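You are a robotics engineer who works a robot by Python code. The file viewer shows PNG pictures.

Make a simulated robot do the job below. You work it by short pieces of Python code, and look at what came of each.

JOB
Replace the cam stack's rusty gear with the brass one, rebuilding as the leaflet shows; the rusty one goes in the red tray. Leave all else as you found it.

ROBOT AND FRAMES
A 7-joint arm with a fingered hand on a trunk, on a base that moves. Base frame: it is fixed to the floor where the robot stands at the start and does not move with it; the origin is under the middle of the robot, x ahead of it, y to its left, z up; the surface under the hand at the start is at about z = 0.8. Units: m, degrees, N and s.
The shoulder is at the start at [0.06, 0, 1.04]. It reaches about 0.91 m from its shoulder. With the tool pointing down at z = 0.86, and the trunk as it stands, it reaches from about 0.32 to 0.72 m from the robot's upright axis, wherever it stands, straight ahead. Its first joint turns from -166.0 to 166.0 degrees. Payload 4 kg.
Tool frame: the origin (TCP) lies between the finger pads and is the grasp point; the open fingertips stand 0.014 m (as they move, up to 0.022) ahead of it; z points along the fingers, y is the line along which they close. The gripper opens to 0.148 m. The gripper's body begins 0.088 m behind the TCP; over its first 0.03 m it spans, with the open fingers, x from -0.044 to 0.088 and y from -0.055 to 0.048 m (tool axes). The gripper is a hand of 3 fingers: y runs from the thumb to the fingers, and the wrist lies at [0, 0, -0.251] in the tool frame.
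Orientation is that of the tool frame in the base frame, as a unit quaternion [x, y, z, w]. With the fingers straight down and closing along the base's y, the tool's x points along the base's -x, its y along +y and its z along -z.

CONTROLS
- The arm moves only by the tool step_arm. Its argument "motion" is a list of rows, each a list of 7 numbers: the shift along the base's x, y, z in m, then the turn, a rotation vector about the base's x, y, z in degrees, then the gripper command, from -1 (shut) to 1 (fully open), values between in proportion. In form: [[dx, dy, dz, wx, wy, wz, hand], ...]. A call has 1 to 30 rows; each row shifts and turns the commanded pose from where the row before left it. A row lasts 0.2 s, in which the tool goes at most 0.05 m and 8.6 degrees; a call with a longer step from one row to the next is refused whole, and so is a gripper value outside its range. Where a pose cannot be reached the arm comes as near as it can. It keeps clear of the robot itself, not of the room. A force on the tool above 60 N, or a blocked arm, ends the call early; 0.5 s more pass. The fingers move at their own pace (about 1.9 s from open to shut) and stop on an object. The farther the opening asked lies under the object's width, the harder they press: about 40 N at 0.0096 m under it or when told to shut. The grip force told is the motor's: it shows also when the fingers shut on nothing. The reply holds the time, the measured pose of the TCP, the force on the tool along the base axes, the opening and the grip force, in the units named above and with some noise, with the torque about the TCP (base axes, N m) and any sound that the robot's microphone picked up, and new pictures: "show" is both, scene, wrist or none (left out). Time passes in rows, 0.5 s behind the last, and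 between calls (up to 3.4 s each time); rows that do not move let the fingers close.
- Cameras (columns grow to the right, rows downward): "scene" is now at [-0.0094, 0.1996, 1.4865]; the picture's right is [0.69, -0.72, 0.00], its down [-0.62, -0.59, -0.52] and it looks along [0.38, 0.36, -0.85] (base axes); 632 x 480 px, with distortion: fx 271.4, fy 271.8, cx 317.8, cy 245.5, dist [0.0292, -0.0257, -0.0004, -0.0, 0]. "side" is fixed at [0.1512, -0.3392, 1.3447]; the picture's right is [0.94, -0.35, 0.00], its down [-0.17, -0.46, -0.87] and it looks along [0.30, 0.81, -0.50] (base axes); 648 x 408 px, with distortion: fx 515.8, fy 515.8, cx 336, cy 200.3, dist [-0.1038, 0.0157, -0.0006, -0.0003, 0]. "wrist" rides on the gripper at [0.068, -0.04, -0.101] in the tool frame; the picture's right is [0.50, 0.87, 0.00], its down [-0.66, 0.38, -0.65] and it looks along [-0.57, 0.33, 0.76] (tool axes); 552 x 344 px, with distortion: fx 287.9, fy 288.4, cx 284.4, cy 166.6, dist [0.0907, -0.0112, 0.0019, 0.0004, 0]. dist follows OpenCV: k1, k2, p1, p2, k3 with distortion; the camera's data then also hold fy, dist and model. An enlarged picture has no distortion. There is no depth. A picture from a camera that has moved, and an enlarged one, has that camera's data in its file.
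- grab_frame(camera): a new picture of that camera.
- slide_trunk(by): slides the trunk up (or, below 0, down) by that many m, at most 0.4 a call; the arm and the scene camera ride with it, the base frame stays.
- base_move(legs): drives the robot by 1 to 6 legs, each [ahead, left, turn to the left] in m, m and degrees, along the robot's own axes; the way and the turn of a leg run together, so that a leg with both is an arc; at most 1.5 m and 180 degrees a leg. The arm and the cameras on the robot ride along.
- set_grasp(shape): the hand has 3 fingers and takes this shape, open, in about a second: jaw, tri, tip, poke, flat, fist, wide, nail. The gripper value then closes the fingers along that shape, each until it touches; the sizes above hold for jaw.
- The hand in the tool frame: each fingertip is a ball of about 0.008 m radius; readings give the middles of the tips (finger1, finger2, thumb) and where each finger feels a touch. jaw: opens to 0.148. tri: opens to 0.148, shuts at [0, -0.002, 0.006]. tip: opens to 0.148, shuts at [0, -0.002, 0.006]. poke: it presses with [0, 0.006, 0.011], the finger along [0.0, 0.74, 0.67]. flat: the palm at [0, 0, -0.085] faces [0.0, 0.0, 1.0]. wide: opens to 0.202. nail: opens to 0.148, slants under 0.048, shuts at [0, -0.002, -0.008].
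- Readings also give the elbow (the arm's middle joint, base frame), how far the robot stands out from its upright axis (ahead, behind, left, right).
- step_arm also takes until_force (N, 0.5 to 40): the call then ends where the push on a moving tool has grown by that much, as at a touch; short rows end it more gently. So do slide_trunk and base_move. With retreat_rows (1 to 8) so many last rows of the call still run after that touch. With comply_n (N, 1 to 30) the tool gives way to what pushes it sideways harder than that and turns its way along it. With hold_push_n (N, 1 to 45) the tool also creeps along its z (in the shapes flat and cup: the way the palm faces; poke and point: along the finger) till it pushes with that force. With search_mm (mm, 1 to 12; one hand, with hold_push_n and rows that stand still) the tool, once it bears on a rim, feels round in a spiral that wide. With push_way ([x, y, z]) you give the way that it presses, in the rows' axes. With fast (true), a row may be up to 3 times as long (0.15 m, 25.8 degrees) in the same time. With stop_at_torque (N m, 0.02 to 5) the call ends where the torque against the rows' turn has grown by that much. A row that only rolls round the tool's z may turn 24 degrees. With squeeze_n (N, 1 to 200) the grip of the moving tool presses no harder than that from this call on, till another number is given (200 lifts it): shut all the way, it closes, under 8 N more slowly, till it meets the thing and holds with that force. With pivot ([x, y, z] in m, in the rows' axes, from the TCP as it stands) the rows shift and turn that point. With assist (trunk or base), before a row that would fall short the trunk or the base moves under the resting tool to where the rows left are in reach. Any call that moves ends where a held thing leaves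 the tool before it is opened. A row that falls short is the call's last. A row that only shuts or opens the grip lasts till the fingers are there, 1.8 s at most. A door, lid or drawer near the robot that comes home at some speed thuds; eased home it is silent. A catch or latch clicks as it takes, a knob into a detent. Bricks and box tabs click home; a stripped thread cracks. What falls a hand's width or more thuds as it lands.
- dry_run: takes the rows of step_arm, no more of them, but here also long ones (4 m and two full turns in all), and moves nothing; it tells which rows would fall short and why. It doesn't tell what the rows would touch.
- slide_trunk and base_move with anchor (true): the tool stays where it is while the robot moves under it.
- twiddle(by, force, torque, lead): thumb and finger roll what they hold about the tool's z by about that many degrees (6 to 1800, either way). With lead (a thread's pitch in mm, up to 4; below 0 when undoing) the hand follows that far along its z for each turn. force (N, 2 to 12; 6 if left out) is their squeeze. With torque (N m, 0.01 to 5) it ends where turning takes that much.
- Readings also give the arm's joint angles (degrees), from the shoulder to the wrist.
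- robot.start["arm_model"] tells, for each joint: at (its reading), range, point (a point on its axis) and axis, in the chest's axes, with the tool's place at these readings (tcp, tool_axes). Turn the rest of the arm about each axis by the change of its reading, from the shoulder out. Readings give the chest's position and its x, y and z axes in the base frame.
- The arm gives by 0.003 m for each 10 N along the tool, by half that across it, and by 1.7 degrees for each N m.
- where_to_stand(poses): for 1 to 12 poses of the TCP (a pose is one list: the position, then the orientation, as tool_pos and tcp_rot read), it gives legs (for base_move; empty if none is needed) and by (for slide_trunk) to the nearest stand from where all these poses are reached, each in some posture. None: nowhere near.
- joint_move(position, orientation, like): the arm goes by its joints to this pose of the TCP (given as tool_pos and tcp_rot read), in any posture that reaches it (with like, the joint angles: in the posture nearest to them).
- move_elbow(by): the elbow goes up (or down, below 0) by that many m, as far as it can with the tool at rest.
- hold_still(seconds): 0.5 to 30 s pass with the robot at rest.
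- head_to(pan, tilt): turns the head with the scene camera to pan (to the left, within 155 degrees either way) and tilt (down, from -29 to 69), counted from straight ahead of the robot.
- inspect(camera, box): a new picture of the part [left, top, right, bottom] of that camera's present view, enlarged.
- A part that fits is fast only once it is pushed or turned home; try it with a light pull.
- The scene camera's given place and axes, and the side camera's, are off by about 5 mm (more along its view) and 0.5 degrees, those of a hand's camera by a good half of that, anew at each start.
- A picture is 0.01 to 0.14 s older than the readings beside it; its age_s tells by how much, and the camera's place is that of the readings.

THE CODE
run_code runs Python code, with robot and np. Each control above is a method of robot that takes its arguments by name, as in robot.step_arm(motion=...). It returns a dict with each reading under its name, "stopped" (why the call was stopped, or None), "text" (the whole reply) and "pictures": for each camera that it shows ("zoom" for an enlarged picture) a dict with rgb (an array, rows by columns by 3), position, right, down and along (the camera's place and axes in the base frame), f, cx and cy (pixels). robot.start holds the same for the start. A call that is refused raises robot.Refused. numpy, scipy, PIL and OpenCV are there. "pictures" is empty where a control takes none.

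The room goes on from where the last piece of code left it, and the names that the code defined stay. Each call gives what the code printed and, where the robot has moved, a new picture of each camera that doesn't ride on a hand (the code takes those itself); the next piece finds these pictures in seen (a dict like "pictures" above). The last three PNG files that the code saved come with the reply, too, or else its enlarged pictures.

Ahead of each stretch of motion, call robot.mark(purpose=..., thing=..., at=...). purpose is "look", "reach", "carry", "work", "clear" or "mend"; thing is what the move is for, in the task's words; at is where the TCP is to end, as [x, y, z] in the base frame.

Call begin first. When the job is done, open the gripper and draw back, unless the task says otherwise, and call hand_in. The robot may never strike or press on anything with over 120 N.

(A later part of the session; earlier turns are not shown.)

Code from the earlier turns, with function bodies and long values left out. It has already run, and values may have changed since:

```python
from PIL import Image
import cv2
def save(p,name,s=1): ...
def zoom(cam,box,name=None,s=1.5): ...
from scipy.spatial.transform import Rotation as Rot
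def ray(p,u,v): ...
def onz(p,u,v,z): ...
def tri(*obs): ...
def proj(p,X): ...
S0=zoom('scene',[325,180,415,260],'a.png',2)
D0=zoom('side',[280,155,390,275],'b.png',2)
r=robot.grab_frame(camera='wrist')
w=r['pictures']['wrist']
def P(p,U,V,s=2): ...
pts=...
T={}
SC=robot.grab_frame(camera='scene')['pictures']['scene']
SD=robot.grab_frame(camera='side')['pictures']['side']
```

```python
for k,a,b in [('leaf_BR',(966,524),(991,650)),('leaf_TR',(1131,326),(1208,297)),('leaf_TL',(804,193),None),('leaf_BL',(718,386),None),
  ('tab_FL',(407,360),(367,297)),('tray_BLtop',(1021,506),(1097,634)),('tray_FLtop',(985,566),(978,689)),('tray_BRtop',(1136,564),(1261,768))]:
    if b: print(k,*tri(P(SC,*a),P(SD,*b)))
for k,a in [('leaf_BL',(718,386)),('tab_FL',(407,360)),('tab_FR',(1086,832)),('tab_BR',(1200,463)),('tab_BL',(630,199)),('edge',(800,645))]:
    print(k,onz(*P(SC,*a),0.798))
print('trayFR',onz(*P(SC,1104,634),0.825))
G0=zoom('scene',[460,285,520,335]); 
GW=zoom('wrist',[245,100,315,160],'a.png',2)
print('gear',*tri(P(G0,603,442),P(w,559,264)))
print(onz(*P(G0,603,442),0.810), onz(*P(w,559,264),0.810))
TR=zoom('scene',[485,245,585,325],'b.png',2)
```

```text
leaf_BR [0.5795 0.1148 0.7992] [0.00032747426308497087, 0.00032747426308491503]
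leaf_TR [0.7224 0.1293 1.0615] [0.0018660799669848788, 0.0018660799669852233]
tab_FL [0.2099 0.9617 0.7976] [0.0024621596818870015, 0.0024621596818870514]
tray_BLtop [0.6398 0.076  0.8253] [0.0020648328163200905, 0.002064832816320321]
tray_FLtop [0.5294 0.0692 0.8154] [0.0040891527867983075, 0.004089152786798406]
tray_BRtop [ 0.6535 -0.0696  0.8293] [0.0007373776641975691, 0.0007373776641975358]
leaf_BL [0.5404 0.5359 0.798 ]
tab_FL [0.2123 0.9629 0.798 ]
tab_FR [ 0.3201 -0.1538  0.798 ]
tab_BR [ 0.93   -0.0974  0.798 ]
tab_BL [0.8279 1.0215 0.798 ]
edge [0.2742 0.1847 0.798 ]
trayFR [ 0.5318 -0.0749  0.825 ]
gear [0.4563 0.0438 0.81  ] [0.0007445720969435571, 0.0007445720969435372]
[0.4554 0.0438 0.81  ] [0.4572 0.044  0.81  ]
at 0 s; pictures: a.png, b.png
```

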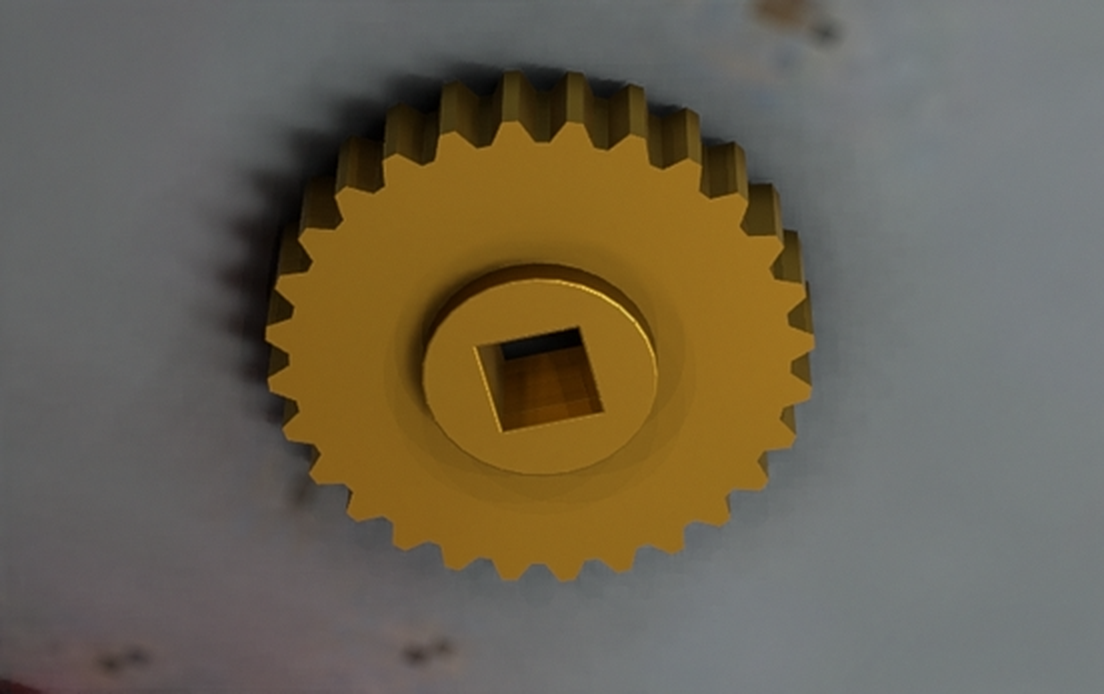

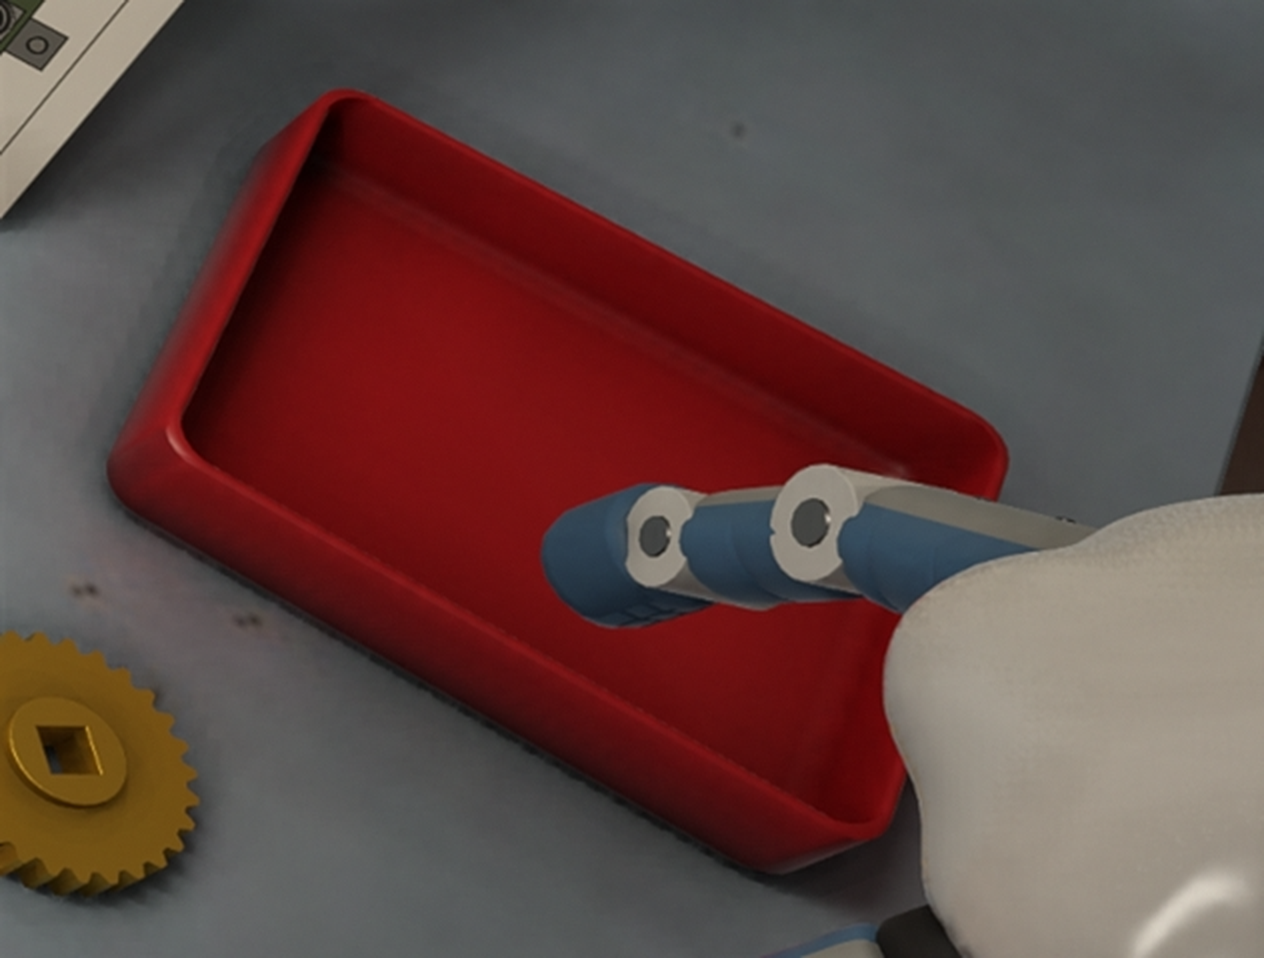

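```python
for i in range(4):
    r=robot.grab_frame(camera='wrist');p=r['pictures']['wrist']
    print([ (k,r[k]) for k in r if k not in('pictures','text')], p['position'],p['along'])
print(r['text'])
cw=[(474,347),(580,326),(605,411),(501,432)]
cs=[(574,481),(549,402),(630,402),(657,482)]
import itertools
W=np.array([onz(*P(GW,*c),0.810) for c in cw]);S_=np.array([onz(*P(G0,*c),0.810) for c in cs])
for A in (W,S_):
    print(A,A.mean(0))
    for i in range(4):
        d=A[(i+1)%4]-A[i];print(np.linalg.norm(d),np.degrees(np.arctan2(d[1],d[0]))%90)
print('R',np.linalg.norm(onz(*P(GW,265,335),0.808)-onz(*P(GW,815,345),0.808))/2)
print('hubR',np.linalg.norm(onz(*P(GW,423,378),0.81)-onz(*P(GW,657,372),0.81))/2)
def height(p,top,bot,ztop):
    X=onz(*P(p,*top),ztop);o,d=ray(*P(p,*bot));t=((X-o)[:2]@d[:2])/(d[:2]@d[:2]);return ztop-(o+t*d)[2]
print('thick',height(GW,(573,122),(574,72),0.808),'hub',height(GW,(540,280),(540,264),0.81))
```

```text
[('stopped', None), ('taken', '')] [ 0.2884 -0.0461  1.0949] [ 0.5657  0.3259 -0.7575]
[('stopped', None), ('taken', '')] [ 0.2884 -0.0461  1.0949] [ 0.5657  0.3259 -0.7575]
[('stopped', None), ('taken', '')] [ 0.2884 -0.0461  1.0949] [ 0.5657  0.3259 -0.7575]
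[('stopped', None), ('taken', '')] [ 0.2884 -0.0461  1.0949] [ 0.5657  0.3259 -0.7575]
taken
[[0.4587 0.0367 0.81  ]
 [0.4511 0.0448 0.81  ]
 [0.4588 0.0522 0.81  ]
 [0.4665 0.0442 0.81  ]] [0.4588 0.0445 0.81  ]
0.01105174362438397 43.26179015469009
0.010662383991883517 43.72323596917538
0.011072897518873784 43.783121876365115
0.010762985942680724 43.608749225131504
[[0.4478 0.0441 0.81  ]
 [0.4557 0.0515 0.81  ]
 [0.4631 0.0437 0.81  ]
 [0.4552 0.0361 0.81  ]] [0.4554 0.0439 0.81  ]
0.01079935716037759 43.01136660153958
0.010807807266057658 43.81283959657981
0.01093388669130806 43.716071167949025
0.010941240856673971 43.10288210217277
R 0.028028481400564437
hubR 0.011949745782805414
thick 0.009805572072043245 hub 0.0029647704338779945
at 0 s; pictures: none, as the robot has not moved
```

```python
D1=zoom('side',[315,185,375,225],'a.png',2)
D2=zoom('side',[305,200,385,255],'b.png',2)
print(D1['f'],D2['f'])
```

```text
5280.6 3843.6
at 0 s; pictures: a.png, b.png
```

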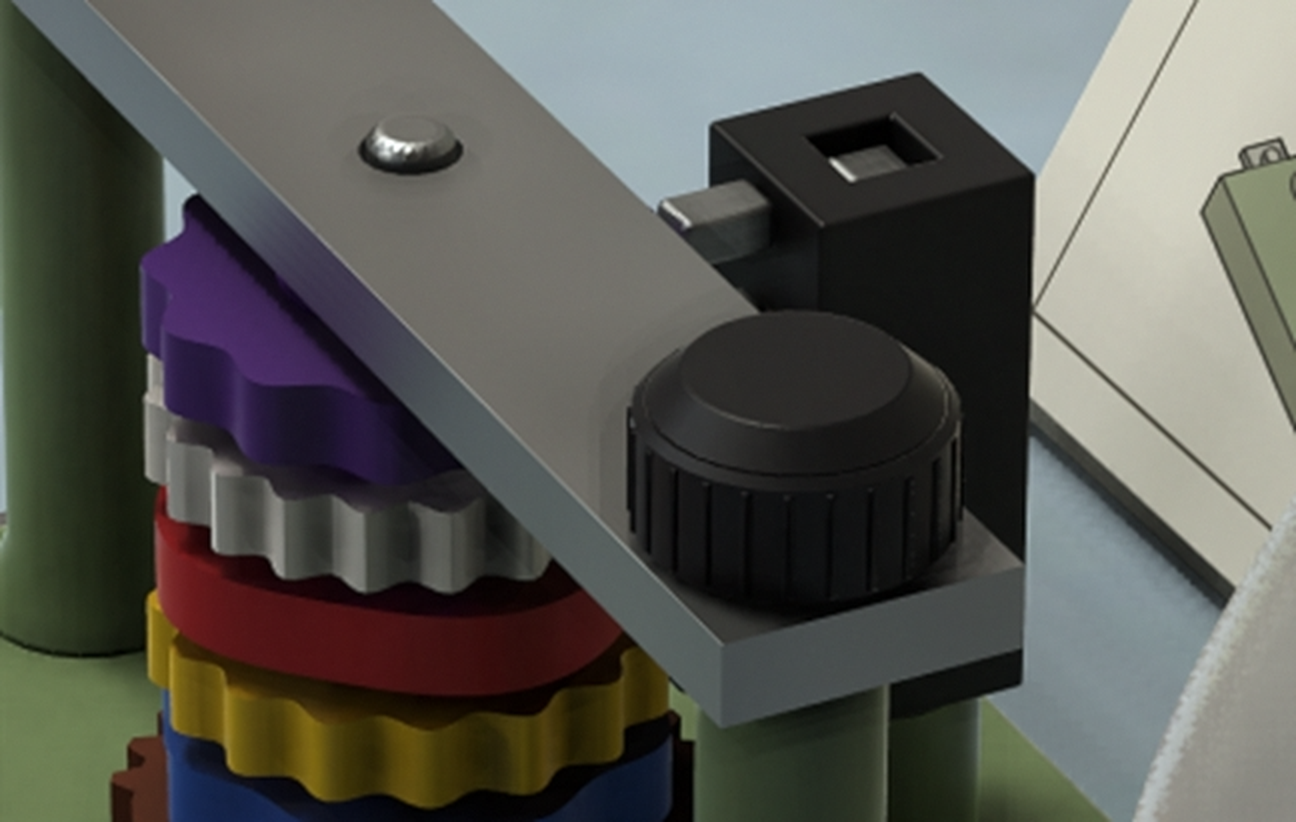

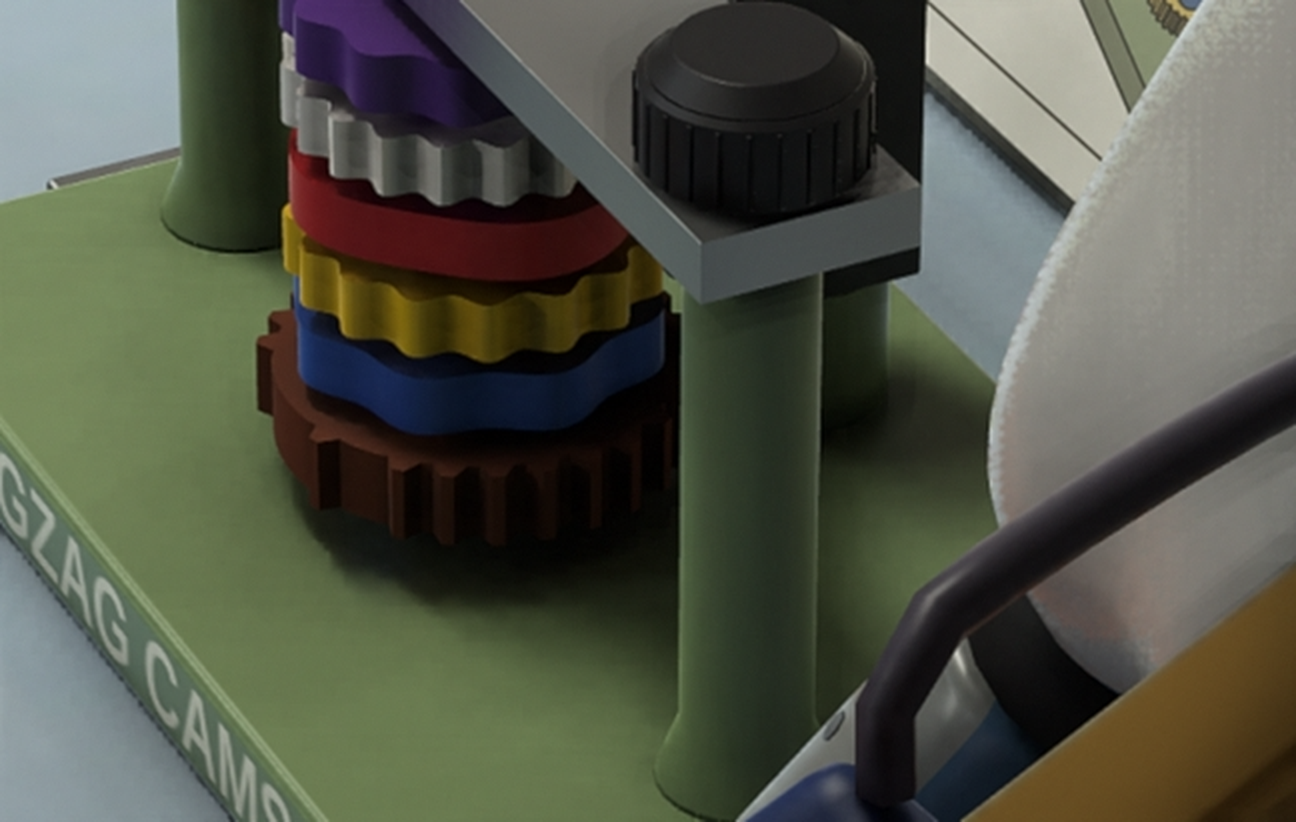

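```python
def oncyl(p,U,V,c,R):
    o,d=ray(*P(p,U,V));a=d[:2]@d[:2];b=2*d[:2]@(o[:2]-c[:2]);cc=(o[:2]-c[:2])@(o[:2]-c[:2])-R*R
    t=(-b-np.sqrt(max(b*b-4*a*cc,0)))/(2*a);return o+t*d
kR=onz(*P(D1,795,370),0.9112);print(kR)
print('knob R',np.linalg.norm(onz(*P(D1,627,420),0.908)-onz(*P(D1,963,420),0.908))/2, 'top R',np.linalg.norm(onz(*P(D1,682,371),0.9112)-onz(*P(D1,909,369),0.9112))/2)
for V in (474,493,605): print(V,oncyl(D1,795,V,kR,0.013))
print('bridge',height(D1,(722,645),(722,728),0.897), np.linalg.norm(onz(*P(D1,722,645),0.897)-onz(*P(D1,1023,566),0.897)))
c=onz(*P(D1,411,149),0.897);print(c,'hole d',np.linalg.norm(onz(*P(D1,359,149),0.897)-onz(*P(D1,463,149),0.897)),'pin d',np.linalg.norm(onz(*P(D1,366,149),0.897)-onz(*P(D1,457,149),0.897)))
print('cam R',np.linalg.norm(onz(*P(D2,283,215),0.845)-onz(*P(D2,670,215),0.845))/2)
for n,U,V,R in [('pur top',440,63,.023),('pur bot',445,125,.023),('wh top',455,145,.023),('wh bot',455,206,.023),('red top',480,220,.022),('red bot',480,280,.022),('ye top',492,303,.023),('ye bot',492,362,.023),('bl top',440,378,.0225),('bl bot',440,435,.0225),('g top',495,477,.028),('g bot',495,546,.028)]:
    print(n,oncyl(D2,U,V,c,R))
F=[onz(*P(D1,*q),0.887) for q in [(711,125),(920,72),(1035,176),(821,226)]];print(np.array(F),np.mean(F,0),[np.linalg.norm(F[i]-F[i-1]) for i in range(4)])
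F=[onz(*P(D1,*q),0.887) for q in [(805,135),(895,113),(944,158),(852,182)]];print(np.mean(F,0),[np.linalg.norm(F[i]-F[i-1]) for i in range(4)])
print('fol h',height(D1,(1035,176),(1022,686),0.887))
```

```text
[0.4398 0.3544 0.9112]
knob R 0.013779253392747177 top R 0.009322897568872278
474 [0.4349 0.3423 0.909 ]
493 [0.4349 0.3423 0.9072]
605 [0.4351 0.3423 0.8965]
bridge 0.00792547020388168 0.02789799500386315
[0.4322 0.425  0.897 ] hole d 0.009149356438266457 pin d 0.008005686883483125
cam R 0.0242221446119358
pur top [0.4204 0.4052 0.8851]
pur bot [0.4209 0.405  0.8766]
wh top [0.422  0.4044 0.8739]
wh bot [0.4219 0.4044 0.8653]
red top [0.4251 0.4042 0.8628]
red bot [0.425  0.4042 0.8543]
ye top [0.4261 0.4028 0.8516]
ye bot [0.4261 0.4028 0.8432]
bl top [0.4204 0.4058 0.8403]
bl bot [0.4204 0.4059 0.832 ]
g top [0.4247 0.398  0.8297]
g bot [0.4246 0.398  0.8196]
[[0.4654 0.4368 0.887 ]
 [0.487  0.4395 0.887 ]
 [0.489  0.4178 0.887 ]
 [0.4676 0.416  0.887 ]] [0.4773 0.4275 0.887 ] [np.float64(0.020907567698685143), np.float64(0.021724257369261146), np.float64(0.021788683800920326), np.float64(0.021482738747169165)]
[0.4776 0.4278 0.887 ] [np.float64(0.009598021676128034), np.float64(0.009240680817815993), np.float64(0.00938163237925449), np.float64(0.00950792571923569)]
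fol h 0.053631434553007784
at 0 s; pictures: none, as the robot has not moved
```

```python
ANG=5.76
U=np.array([np.cos(np.radians(ANG)),np.sin(np.radians(ANG)),0]);Vv=np.array([-U[1],U[0],0])
O=np.array([0.4324,0.4250,0])
def S(u,v,z): return O+u*U+v*Vv+np.array([0,0,z])
R0=Rot.from_quat([0,1,0,0])
def Ryaw(y): return Rot.from_euler('z',y,degrees=True)*R0
Y0=ANG-90
def gv(wd): return float(np.clip(wd/0.074-1,-1,1))
cmd={'p':np.array([0.357,-0.008,0.995]),'yaw':0.0,'g':1.0}
LOG=[]
def yaw_of(q):
    m=(Rot.from_quat(q)*R0.inv()).as_matrix();return np.degrees(np.arctan2(m[1,0],m[0,0]))
def tilt_of(q):
    return np.degrees(Rot.from_quat(q).apply([0,0,1])[:2])
def rep(r):
    global last
    last=r;LOG.append(r)
    print('t',r['t'],'stop',r['stopped'],'pos',r['tool_pos'],'cmd',cmd['p'],'yaw %.1f/%.1f'%(yaw_of(r['tcp_rot']),cmd['yaw']),'tilt',np.round(tilt_of(r['tcp_rot']),2))
    print('  F',r['wrist_force'],'T',r['torque'],'w',r['width'],'gf',r['gripper_force'],'tips',r['fingertips'])
    ex={k:v for k,v in r.items() if k not in ('stopped','text','t','tool_pos','tcp_rot','wrist_force','torque','width','gripper_force','shape','fingertips','elbow','trunk travel left (down, up)','robot x, y, heading','stands out','chest position','chest axes','head pan, tilt','pictures')}
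    print('  ',ex)
def plan(wps,v=0.04,wv=7.5,rad=0.03,acc=0.015,g=None):
    """wps: list of (pos,yaw or None[,grip]); rounded polyline, smooth speed"""
    Q=[np.r_[cmd['p'],cmd['yaw'],cmd['g']]]
    for w_ in wps:
        y=Q[-1][3] if (len(w_)<2 or w_[1] is None) else w_[1]
        gg=Q[-1][4] if (len(w_)<3 or w_[2] is None) else w_[2]
        Q.append(np.r_[w_[0],y,gg])
    D=[Q[0]]
    for i in range(1,len(Q)):
        if i<len(Q)-1:
            a,b,c=Q[i-1],Q[i],Q[i+1]
            la=np.linalg.norm((b-a)[:3]);lb=np.linalg.norm((c-b)[:3]);rr=min(rad,la*0.5,lb*0.5)
            A=b+(a-b)*rr/max(la,1e-9);C=b+(c-b)*rr/max(lb,1e-9)
            D+=list(np.linspace(D[-1],A,30)[1:])
            D+=[(1-t)**2*A+2*t*(1-t)*b+t*t*C for t in np.linspace(0,1,30)[1:]]
        else: D+=list(np.linspace(D[-1],Q[i],30)[1:])
    D=np.array(D);d=np.diff(D,axis=0)
    s=np.r_[0,np.cumsum(np.maximum(np.linalg.norm(d[:,:3],axis=1),np.abs(d[:,3])*v/wv)+1e-9)];L=s[-1]
    n=1
    while True:
        st=np.minimum(v,np.minimum((np.arange(n)+0.6)*acc,(np.arange(n)[::-1]+0.6)*acc))
        if st.sum()>=L: break
        n+=1
    ss=np.r_[0,np.cumsum(st)]*L/st.sum()
    X=np.stack([np.interp(ss,s,D[:,k]) for k in range(5)],1)
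    rows=[[*map(float,X[i+1,:3]-X[i,:3]),0.,0.,float(X[i+1,3]-X[i,3]),float(X[i+1,4] if g is None else g)] for i in range(n)]
    return rows
def run(rows,quiet=False,**kw):
    global last
    for i in range(0,len(rows),30):
        ch=rows[i:i+30];r=robot.step_arm(motion=ch,**kw)
        a=np.array(ch);cmd['p']=cmd['p']+a[:,:3].sum(0);cmd['yaw']+=a[:,5].sum();cmd['g']=ch[-1][6]
        if r['stopped']: break
    last=r
    if not quiet: rep(r)
    return r
def go(wps,v=0.04,wv=7.5,rad=0.03,acc=0.015,g=None,still=0,**kw):
    rows=plan(wps,v,wv,rad,acc,g);rows+=[[0,0,0,0,0,0,rows[-1][6]]]*still
    return run(rows,**kw)
KR=np.array([0.4398,0.3541,0]);KL=np.array([0.4253,0.4962,0])
Z=lambda p,z: np.array([p[0],p[1],z])
rows=plan([(Z(KR,0.975),Y0),(Z(KR,0.945),Y0)],g=gv(0.045));print(len(rows));print(robot.dry_run(motion=rows)['text'])
for nm,p,y in [('L',Z(KL,0.91),Y0),('c',S(0,0,0.83),Y0),('fol',S(0.046,0,0.89),Y0+60),('tray',[0.59,0,0.82],Y0),('pl',S(-0.1,0.13,0.81),Y0),('pr',S(-0.1,-0.26,0.81),Y0)]:
    print(nm,robot.where_to_stand(poses=[[*map(float,p),*map(float,Ryaw(y).as_quat())]])['text'])
zoom('scene',[485,330,535,368],'a.png',1.5);
```

```text
15
every row is in reach
fingertips at the last pose, as now bent (base frame): [[0.473, 0.429, 0.939], [0.487, 0.288, 0.939], [0.358, 0.346, 0.939]]
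L legs: [[0.075, 0.075, 0.0]]
by: 0.0
c legs: [[0.075, 0.0, 0.0]]
by: 0.0
fol legs: [[0.075, 0.075, 0.0]]
by: 0.0
tray legs: []
by: 0.0
pl legs: [[0.075, 0.075, 0.0]]
by: 0.0
pr legs: []
by: 0.0
at 0 s; pictures: scene, side, a.png
```

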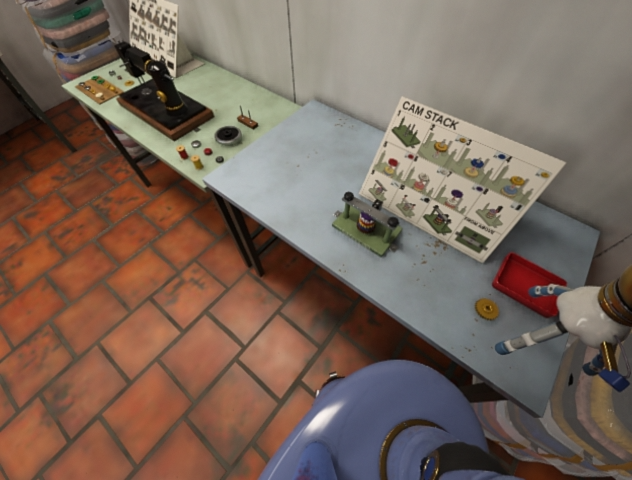

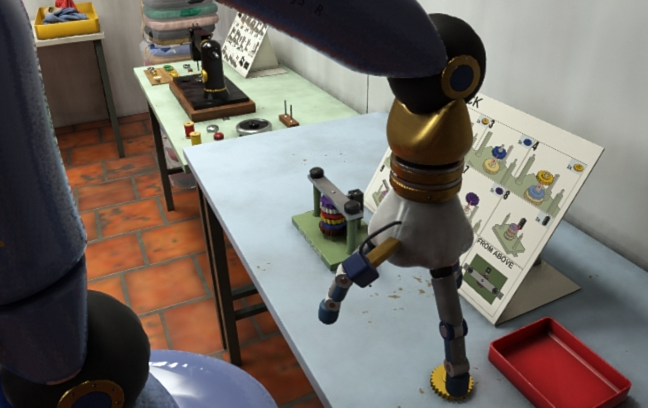

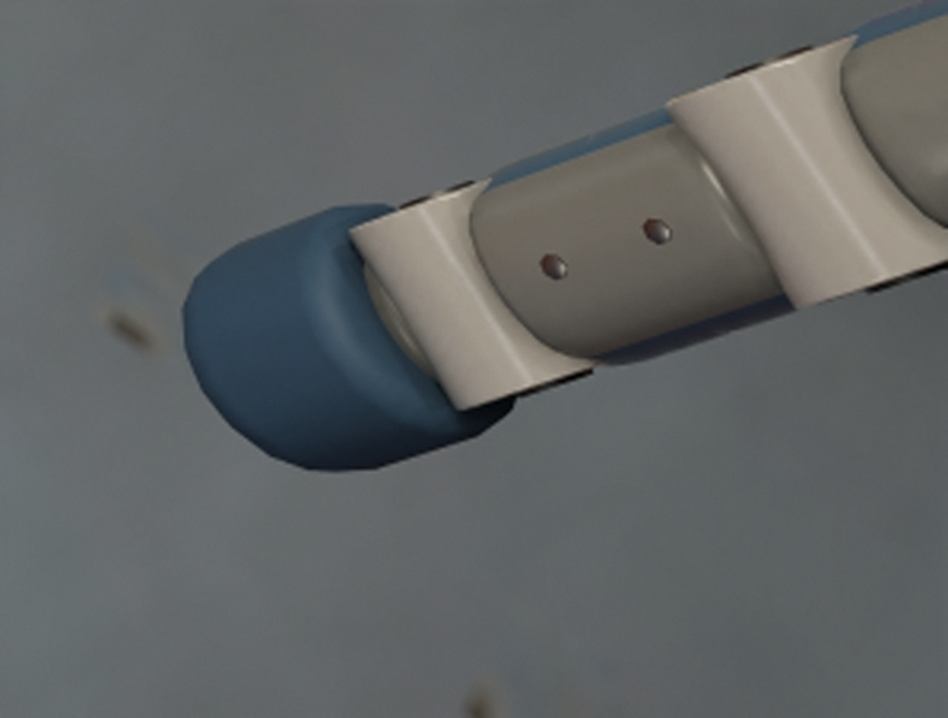

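```python
def dr(pts):
    p=cmd['p'].copy();y=cmd['yaw'];rows=[]
    for q,yy in pts:
        rows.append([*map(float,np.array(q)-p),0,0,float(yy-y),0]);p=np.array(q);y=yy
    return robot.dry_run(motion=rows)['text']
print(dr([(Z(KR,0.96),Y0),(Z(KL,0.96),Y0),(Z(KL,0.91),Y0),(Z(KL,0.98),Y0),(S(0,0,0.96),Y0),(S(0,0,0.83),Y0),(S(0,0,0.98),Y0),(S(0.046,0,0.98),Y0+60),(S(-0.1,0.13,0.95),Y0),(S(-0.1,0.13,0.81),Y0),([0.59,0,0.9],Y0)]))
print(dr([(Z(KR,0.96),Y0),(Z(KL,0.92),Y0),(Z(KL,0.92),Y0+180)]))
allp=[(Z(KL,0.96),Y0),(S(0,0,0.83),Y0),(S(0.046,0,0.96),Y0+60),([0.59,0,0.82],Y0),(S(-0.1,-0.26,0.81),Y0),(S(-0.1,0.13,0.81),Y0),([0.456,0.044,0.81],Y0)]
print(robot.where_to_stand(poses=[[*map(float,p),*map(float,Ryaw(y).as_quat())] for p,y in allp])['text'])
zoom('side',[0,150,400,408],'a.png',1.5);
```

```text
every row is in reach
fingertips at the last pose, as now bent (base frame): [[0.624, 0.075, 0.894], [0.638, -0.066, 0.894], [0.508, -0.008, 0.894]]
every row is in reach
fingertips at the last pose, as now bent (base frame): [[0.392, 0.422, 0.914], [0.377, 0.563, 0.914], [0.507, 0.505, 0.914]]
legs: [[0.0, 0.15, 0.0]]
by: 0.0
at 0 s; pictures: scene, side, a.png
```

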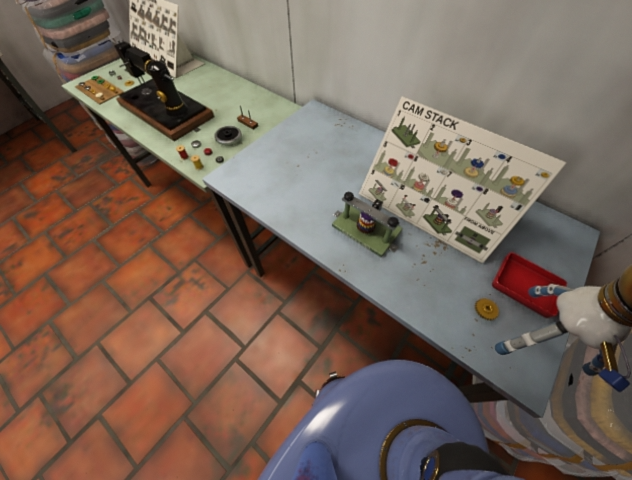

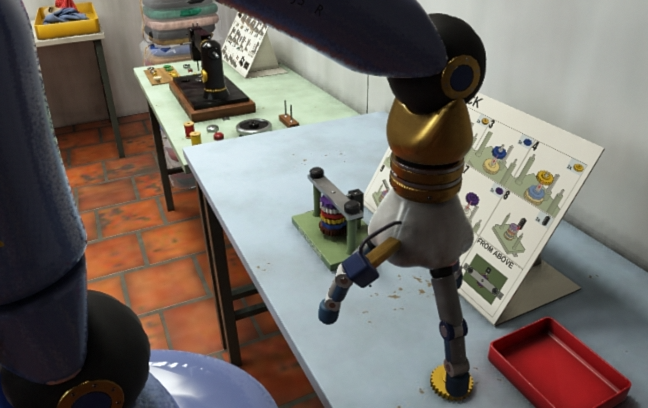

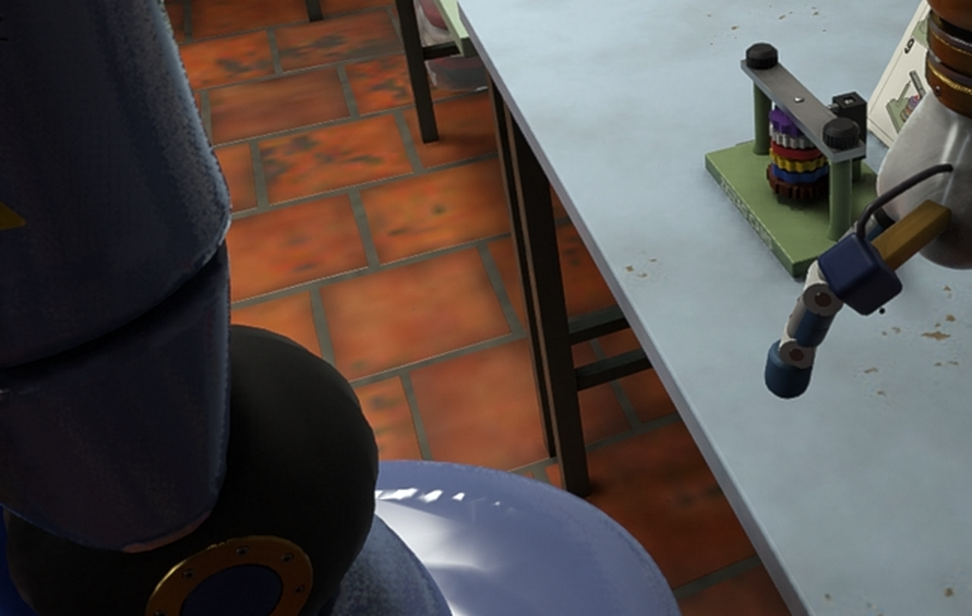

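```python
robot.mark(purpose='reach',thing='right knob of the cam stack',at=[0.44,0.354,0.915])
r=robot.base_move(legs=[[0,0.15,0]]);print(r['text'])
r=robot.set_grasp(shape='tip');print(r['text'])
```

```text
t: 1.8
tool_pos: [0.3574, 0.1417, 0.9959]
tcp_rot: [0.0, 1.0, 0.0, 0.0]
wrist_force: [0.2, 0.2, -0.1]
torque: [-0.01, 0.0, 0.01]
width: 0.1481
gripper_force: 0.1
shape: jaw
fingertips: [[0.0711, 0.0406, 0.0069], [-0.0706, 0.0419, 0.0055], [0.0008, -0.0822, 0.0063]]
joint angles: [-12.5, -6.4, -13.0, 126.8, -1.7, 59.4, -89.6]
elbow: [0.0617, 0.1386, 1.3783]
trunk travel left (down, up): [-0.475, 0.115]
robot x, y, heading: [0.0006, 0.1513, -0.0]
stands out: [0.44, 0.285, 0.329, 0.262]
chest position: [-0.0001, 0.1505, 1.0401]
chest axes: [[1.0, 0.0001, 0.0], [-0.0001, 1.0, -0.0004], [0.0, 0.0004, 1.0]]
head pan, tilt: [43.8, 58.5]
t: 2.7
tool_pos: [0.3563, 0.1418, 0.9945]
tcp_rot: [0.0, 1.0, 0.0, 0.0]
wrist_force: [0.3, -0.2, -0.6]
torque: [0.01, -0.03, 0.02]
width: 0.1481
gripper_force: 0.1
shape: tip
fingertips: [[0.0711, 0.0406, 0.0069], [-0.0706, 0.0419, 0.0055], [0.0008, -0.0822, 0.0063]]
joint angles: [-12.5, -6.4, -13.0, 126.8, -1.7, 59.4, -89.6]
elbow: [0.0617, 0.1386, 1.3783]
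trunk travel left (down, up): [-0.475, 0.115]
robot x, y, heading: [0.0006, 0.1508, -0.0]
stands out: [0.44, 0.285, 0.329, 0.262]
chest position: [-0.0007, 0.1487, 1.0394]
chest axes: [[1.0, 0.0001, 0.0], [-0.0001, 1.0, -0.0001], [0.0, 0.0001, 1.0]]
head pan, tilt: [43.8, 58.5]
at 3 s; pictures: scene, side
```

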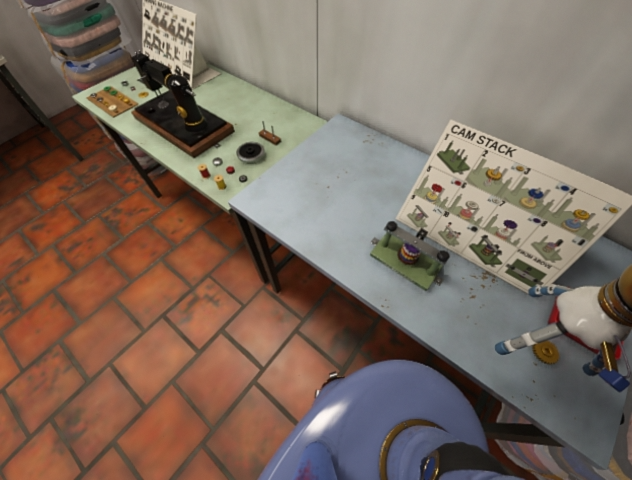

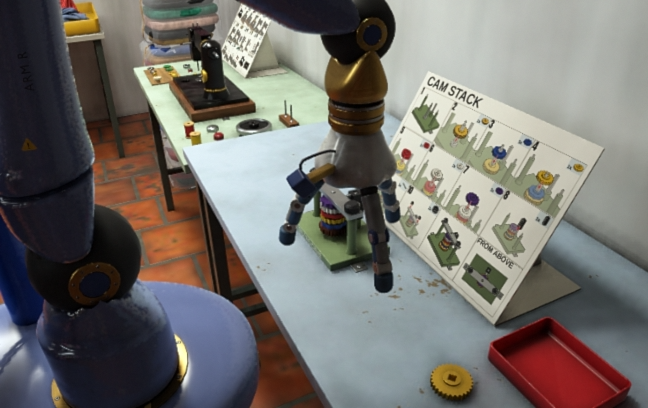

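```python
def box_for(cam,X,halfw,aspect=None):
    p=robot.grab_frame(camera=cam)['pictures'][cam]
    u,v=proj(p,X)[0];H,Wd=p['rgb'].shape[:2];hh=halfw*H/Wd
    u=np.clip(u,halfw,Wd-halfw);v=np.clip(v,hh,H-hh)
    return [u-halfw,v-hh,u+halfw,v+hh]
def look(cam,X,halfw,name=None,s=2): return zoom(cam,box_for(cam,X,halfw),name,s)
S1=look('scene',S(0,0,0.86),52)
W1=robot.grab_frame(camera='wrist')['pictures']['wrist'];print(W1['position'])
W1g=look('wrist',[0.456,0.044,0.81],46)
D1g=look('side',[0.456,0.044,0.81],54)
cmd['p']=np.array([0.357,0.142,0.995])
go([(Z(KR,0.975),Y0),(Z(KR,0.945),Y0)],g=gv(0.045))
W2=robot.grab_frame(camera='wrist')['pictures']['wrist'];save(W2,'a.png',2)
W2k=look('wrist',Z(KR,0.905),70,'b.png')
D3=look('side',Z(KR,0.92),54,'c.png')
```

```text
[0.2876 0.1036 1.0946]
t 5.9 stop None pos [0.4399, 0.3546, 0.9441] cmd [0.4398 0.3541 0.945 ] yaw -84.2/-84.2 tilt [-0.15 -0.17]
  F [0.0, 0.1, 0.0] T [-0.01, 0.01, -0.01] w 0.0462 gf 0.0 tips [[0.027, 0.0154, 0.0046], [-0.0268, 0.0147, 0.0041], [0.0001, -0.0302, 0.0058]]
   {'joint angles': [-29.9, 19.1, -1.8, 105.1, 0.7, 56.0, 21.9], "joints allow a turn about the tool's z of": [200.0, -250.0]}
at 6 s; pictures: scene, side, a.png, b.png, c.png
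```

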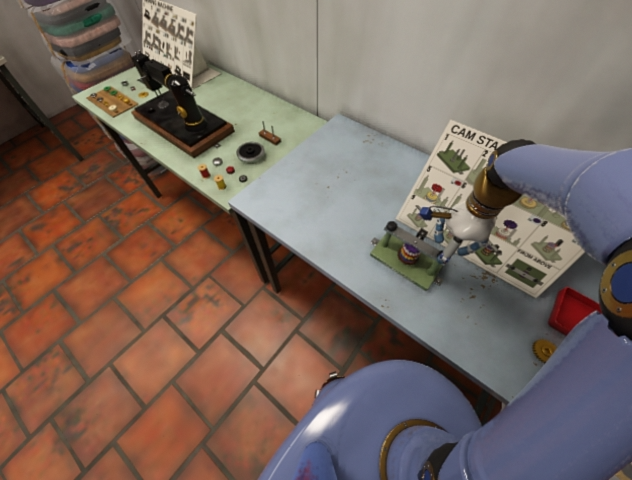

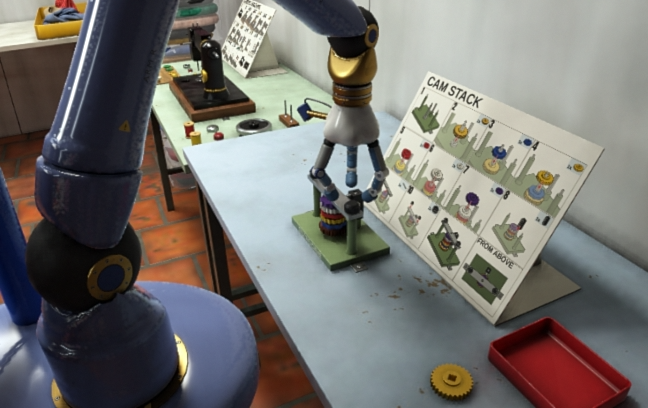

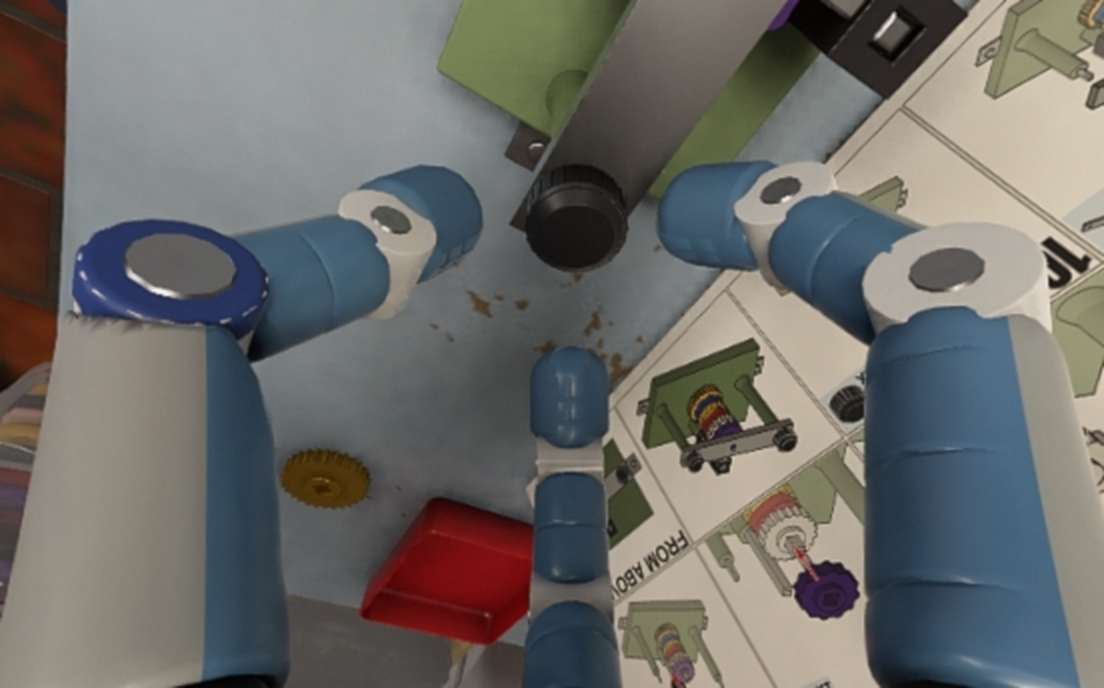

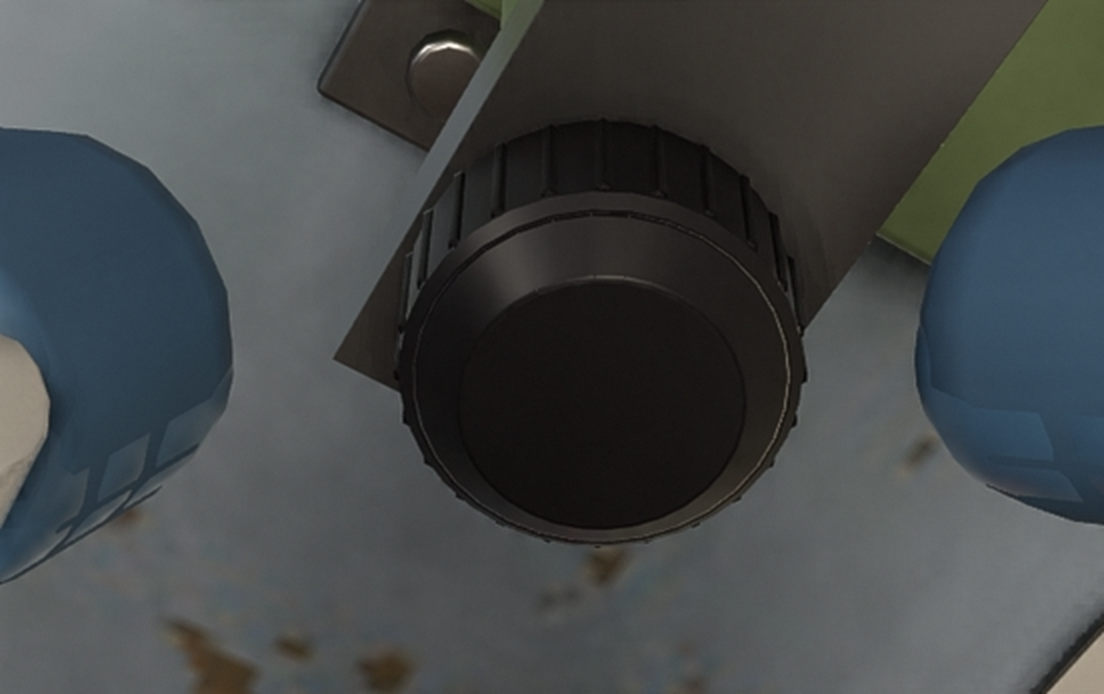

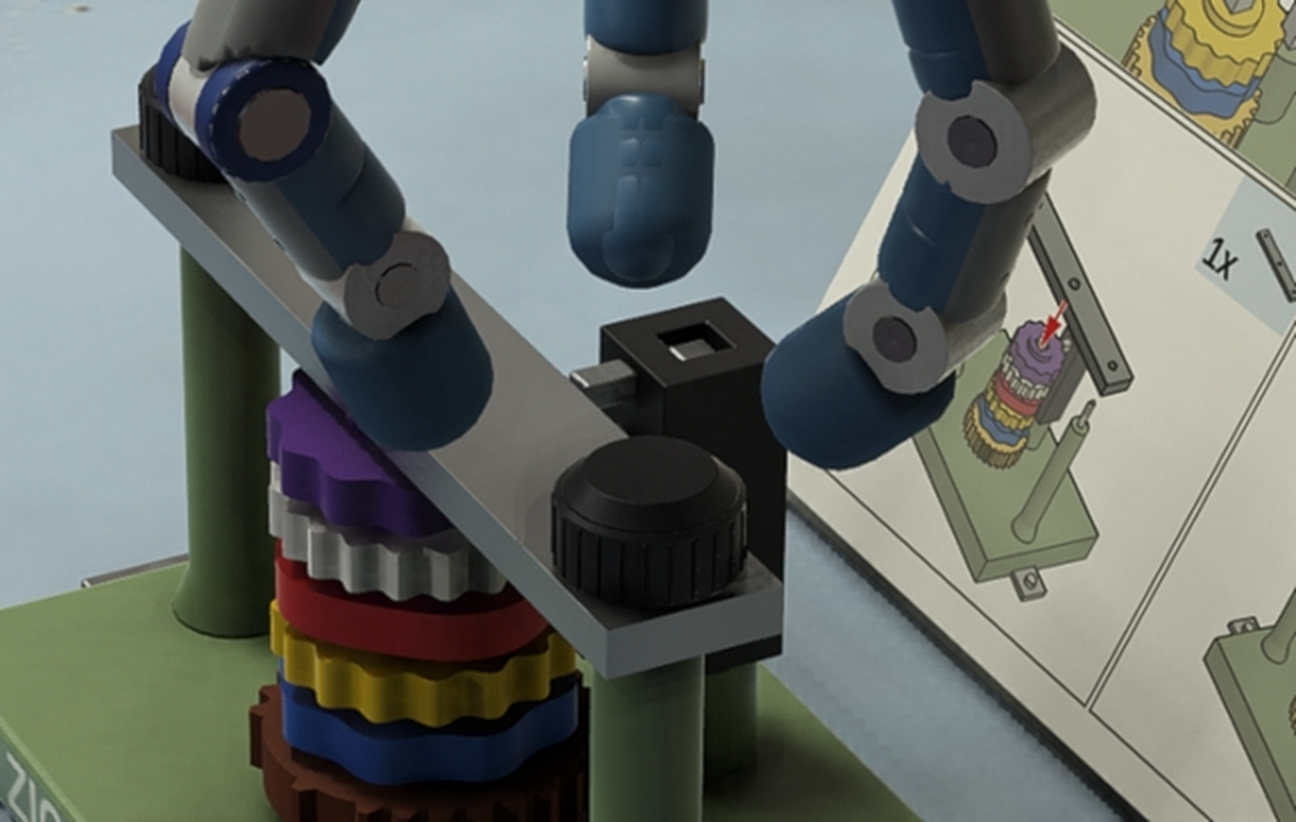

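```python
S2=look('scene',Z(KR,0.92),52,'a.png')
print('knob by wrist',onz(*P(W2k,602,402),0.9112), tri(P(W2k,602,402),P(D3,650,470)),tri(P(W2k,602,402),P(S0,916,479)))
print('corner',onz(*P(W2k,334,359),0.897),tri(P(W2k,334,359),P(D3,607,628)))
Rt=Rot.from_quat(last['tcp_rot']);tp=np.array(last['tool_pos'])
tips=tp+Rt.apply(np.array(last['fingertips']))
print(tips)
def overlay(p,X,name,s=2,rad=None,col=(0,255,0)):
    im=cv2.resize(p['rgb'].astype(np.uint8),None,fx=s,fy=s,interpolation=cv2.INTER_CUBIC)
    for x in np.atleast_2d(X):
        u,v=(proj(p,x)[0]+0.5)*s-0.5
        cv2.drawMarker(im,(int(round(u)),int(round(v))),col,cv2.MARKER_CROSS,8,1)
        if rad: cv2.circle(im,(int(round(u)),int(round(v))),int(rad*p['f']*s/((x-p['position'])@p['along'])),col,1)
    Image.fromarray(im).save(name)
W2f=look('wrist',Z(KR,0.935),90)
overlay(D3,tips,'b.png',rad=0.008);overlay(W2f,tips,'c.png',rad=0.008);overlay(S2,tips,'a.png',rad=0.008)
print(W2f['position'],Rt.inv().apply(W2f['position']-tp))
```

```text
knob by wrist [0.4429 0.3554 0.9112] (array([0.4416, 0.3557, 0.9109]), [0.0012957921519418608, 0.0012957921519419393]) (array([0.4431, 0.3545, 0.9081]), [0.0009269945115930891, 0.0009269945115931734])
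corner [0.4298 0.3399 0.897 ] (array([0.4289, 0.3399, 0.8964]), [0.0011024391851616104, 0.001102439185161655])
[[0.4525 0.383  0.9394]
 [0.4572 0.3294 0.94  ]
 [0.4098 0.3516 0.9384]]
[0.3937 0.4201 1.0456] [ 0.0696 -0.0396 -0.1016]
at 6 s; pictures: b.png, c.png, a.png
```

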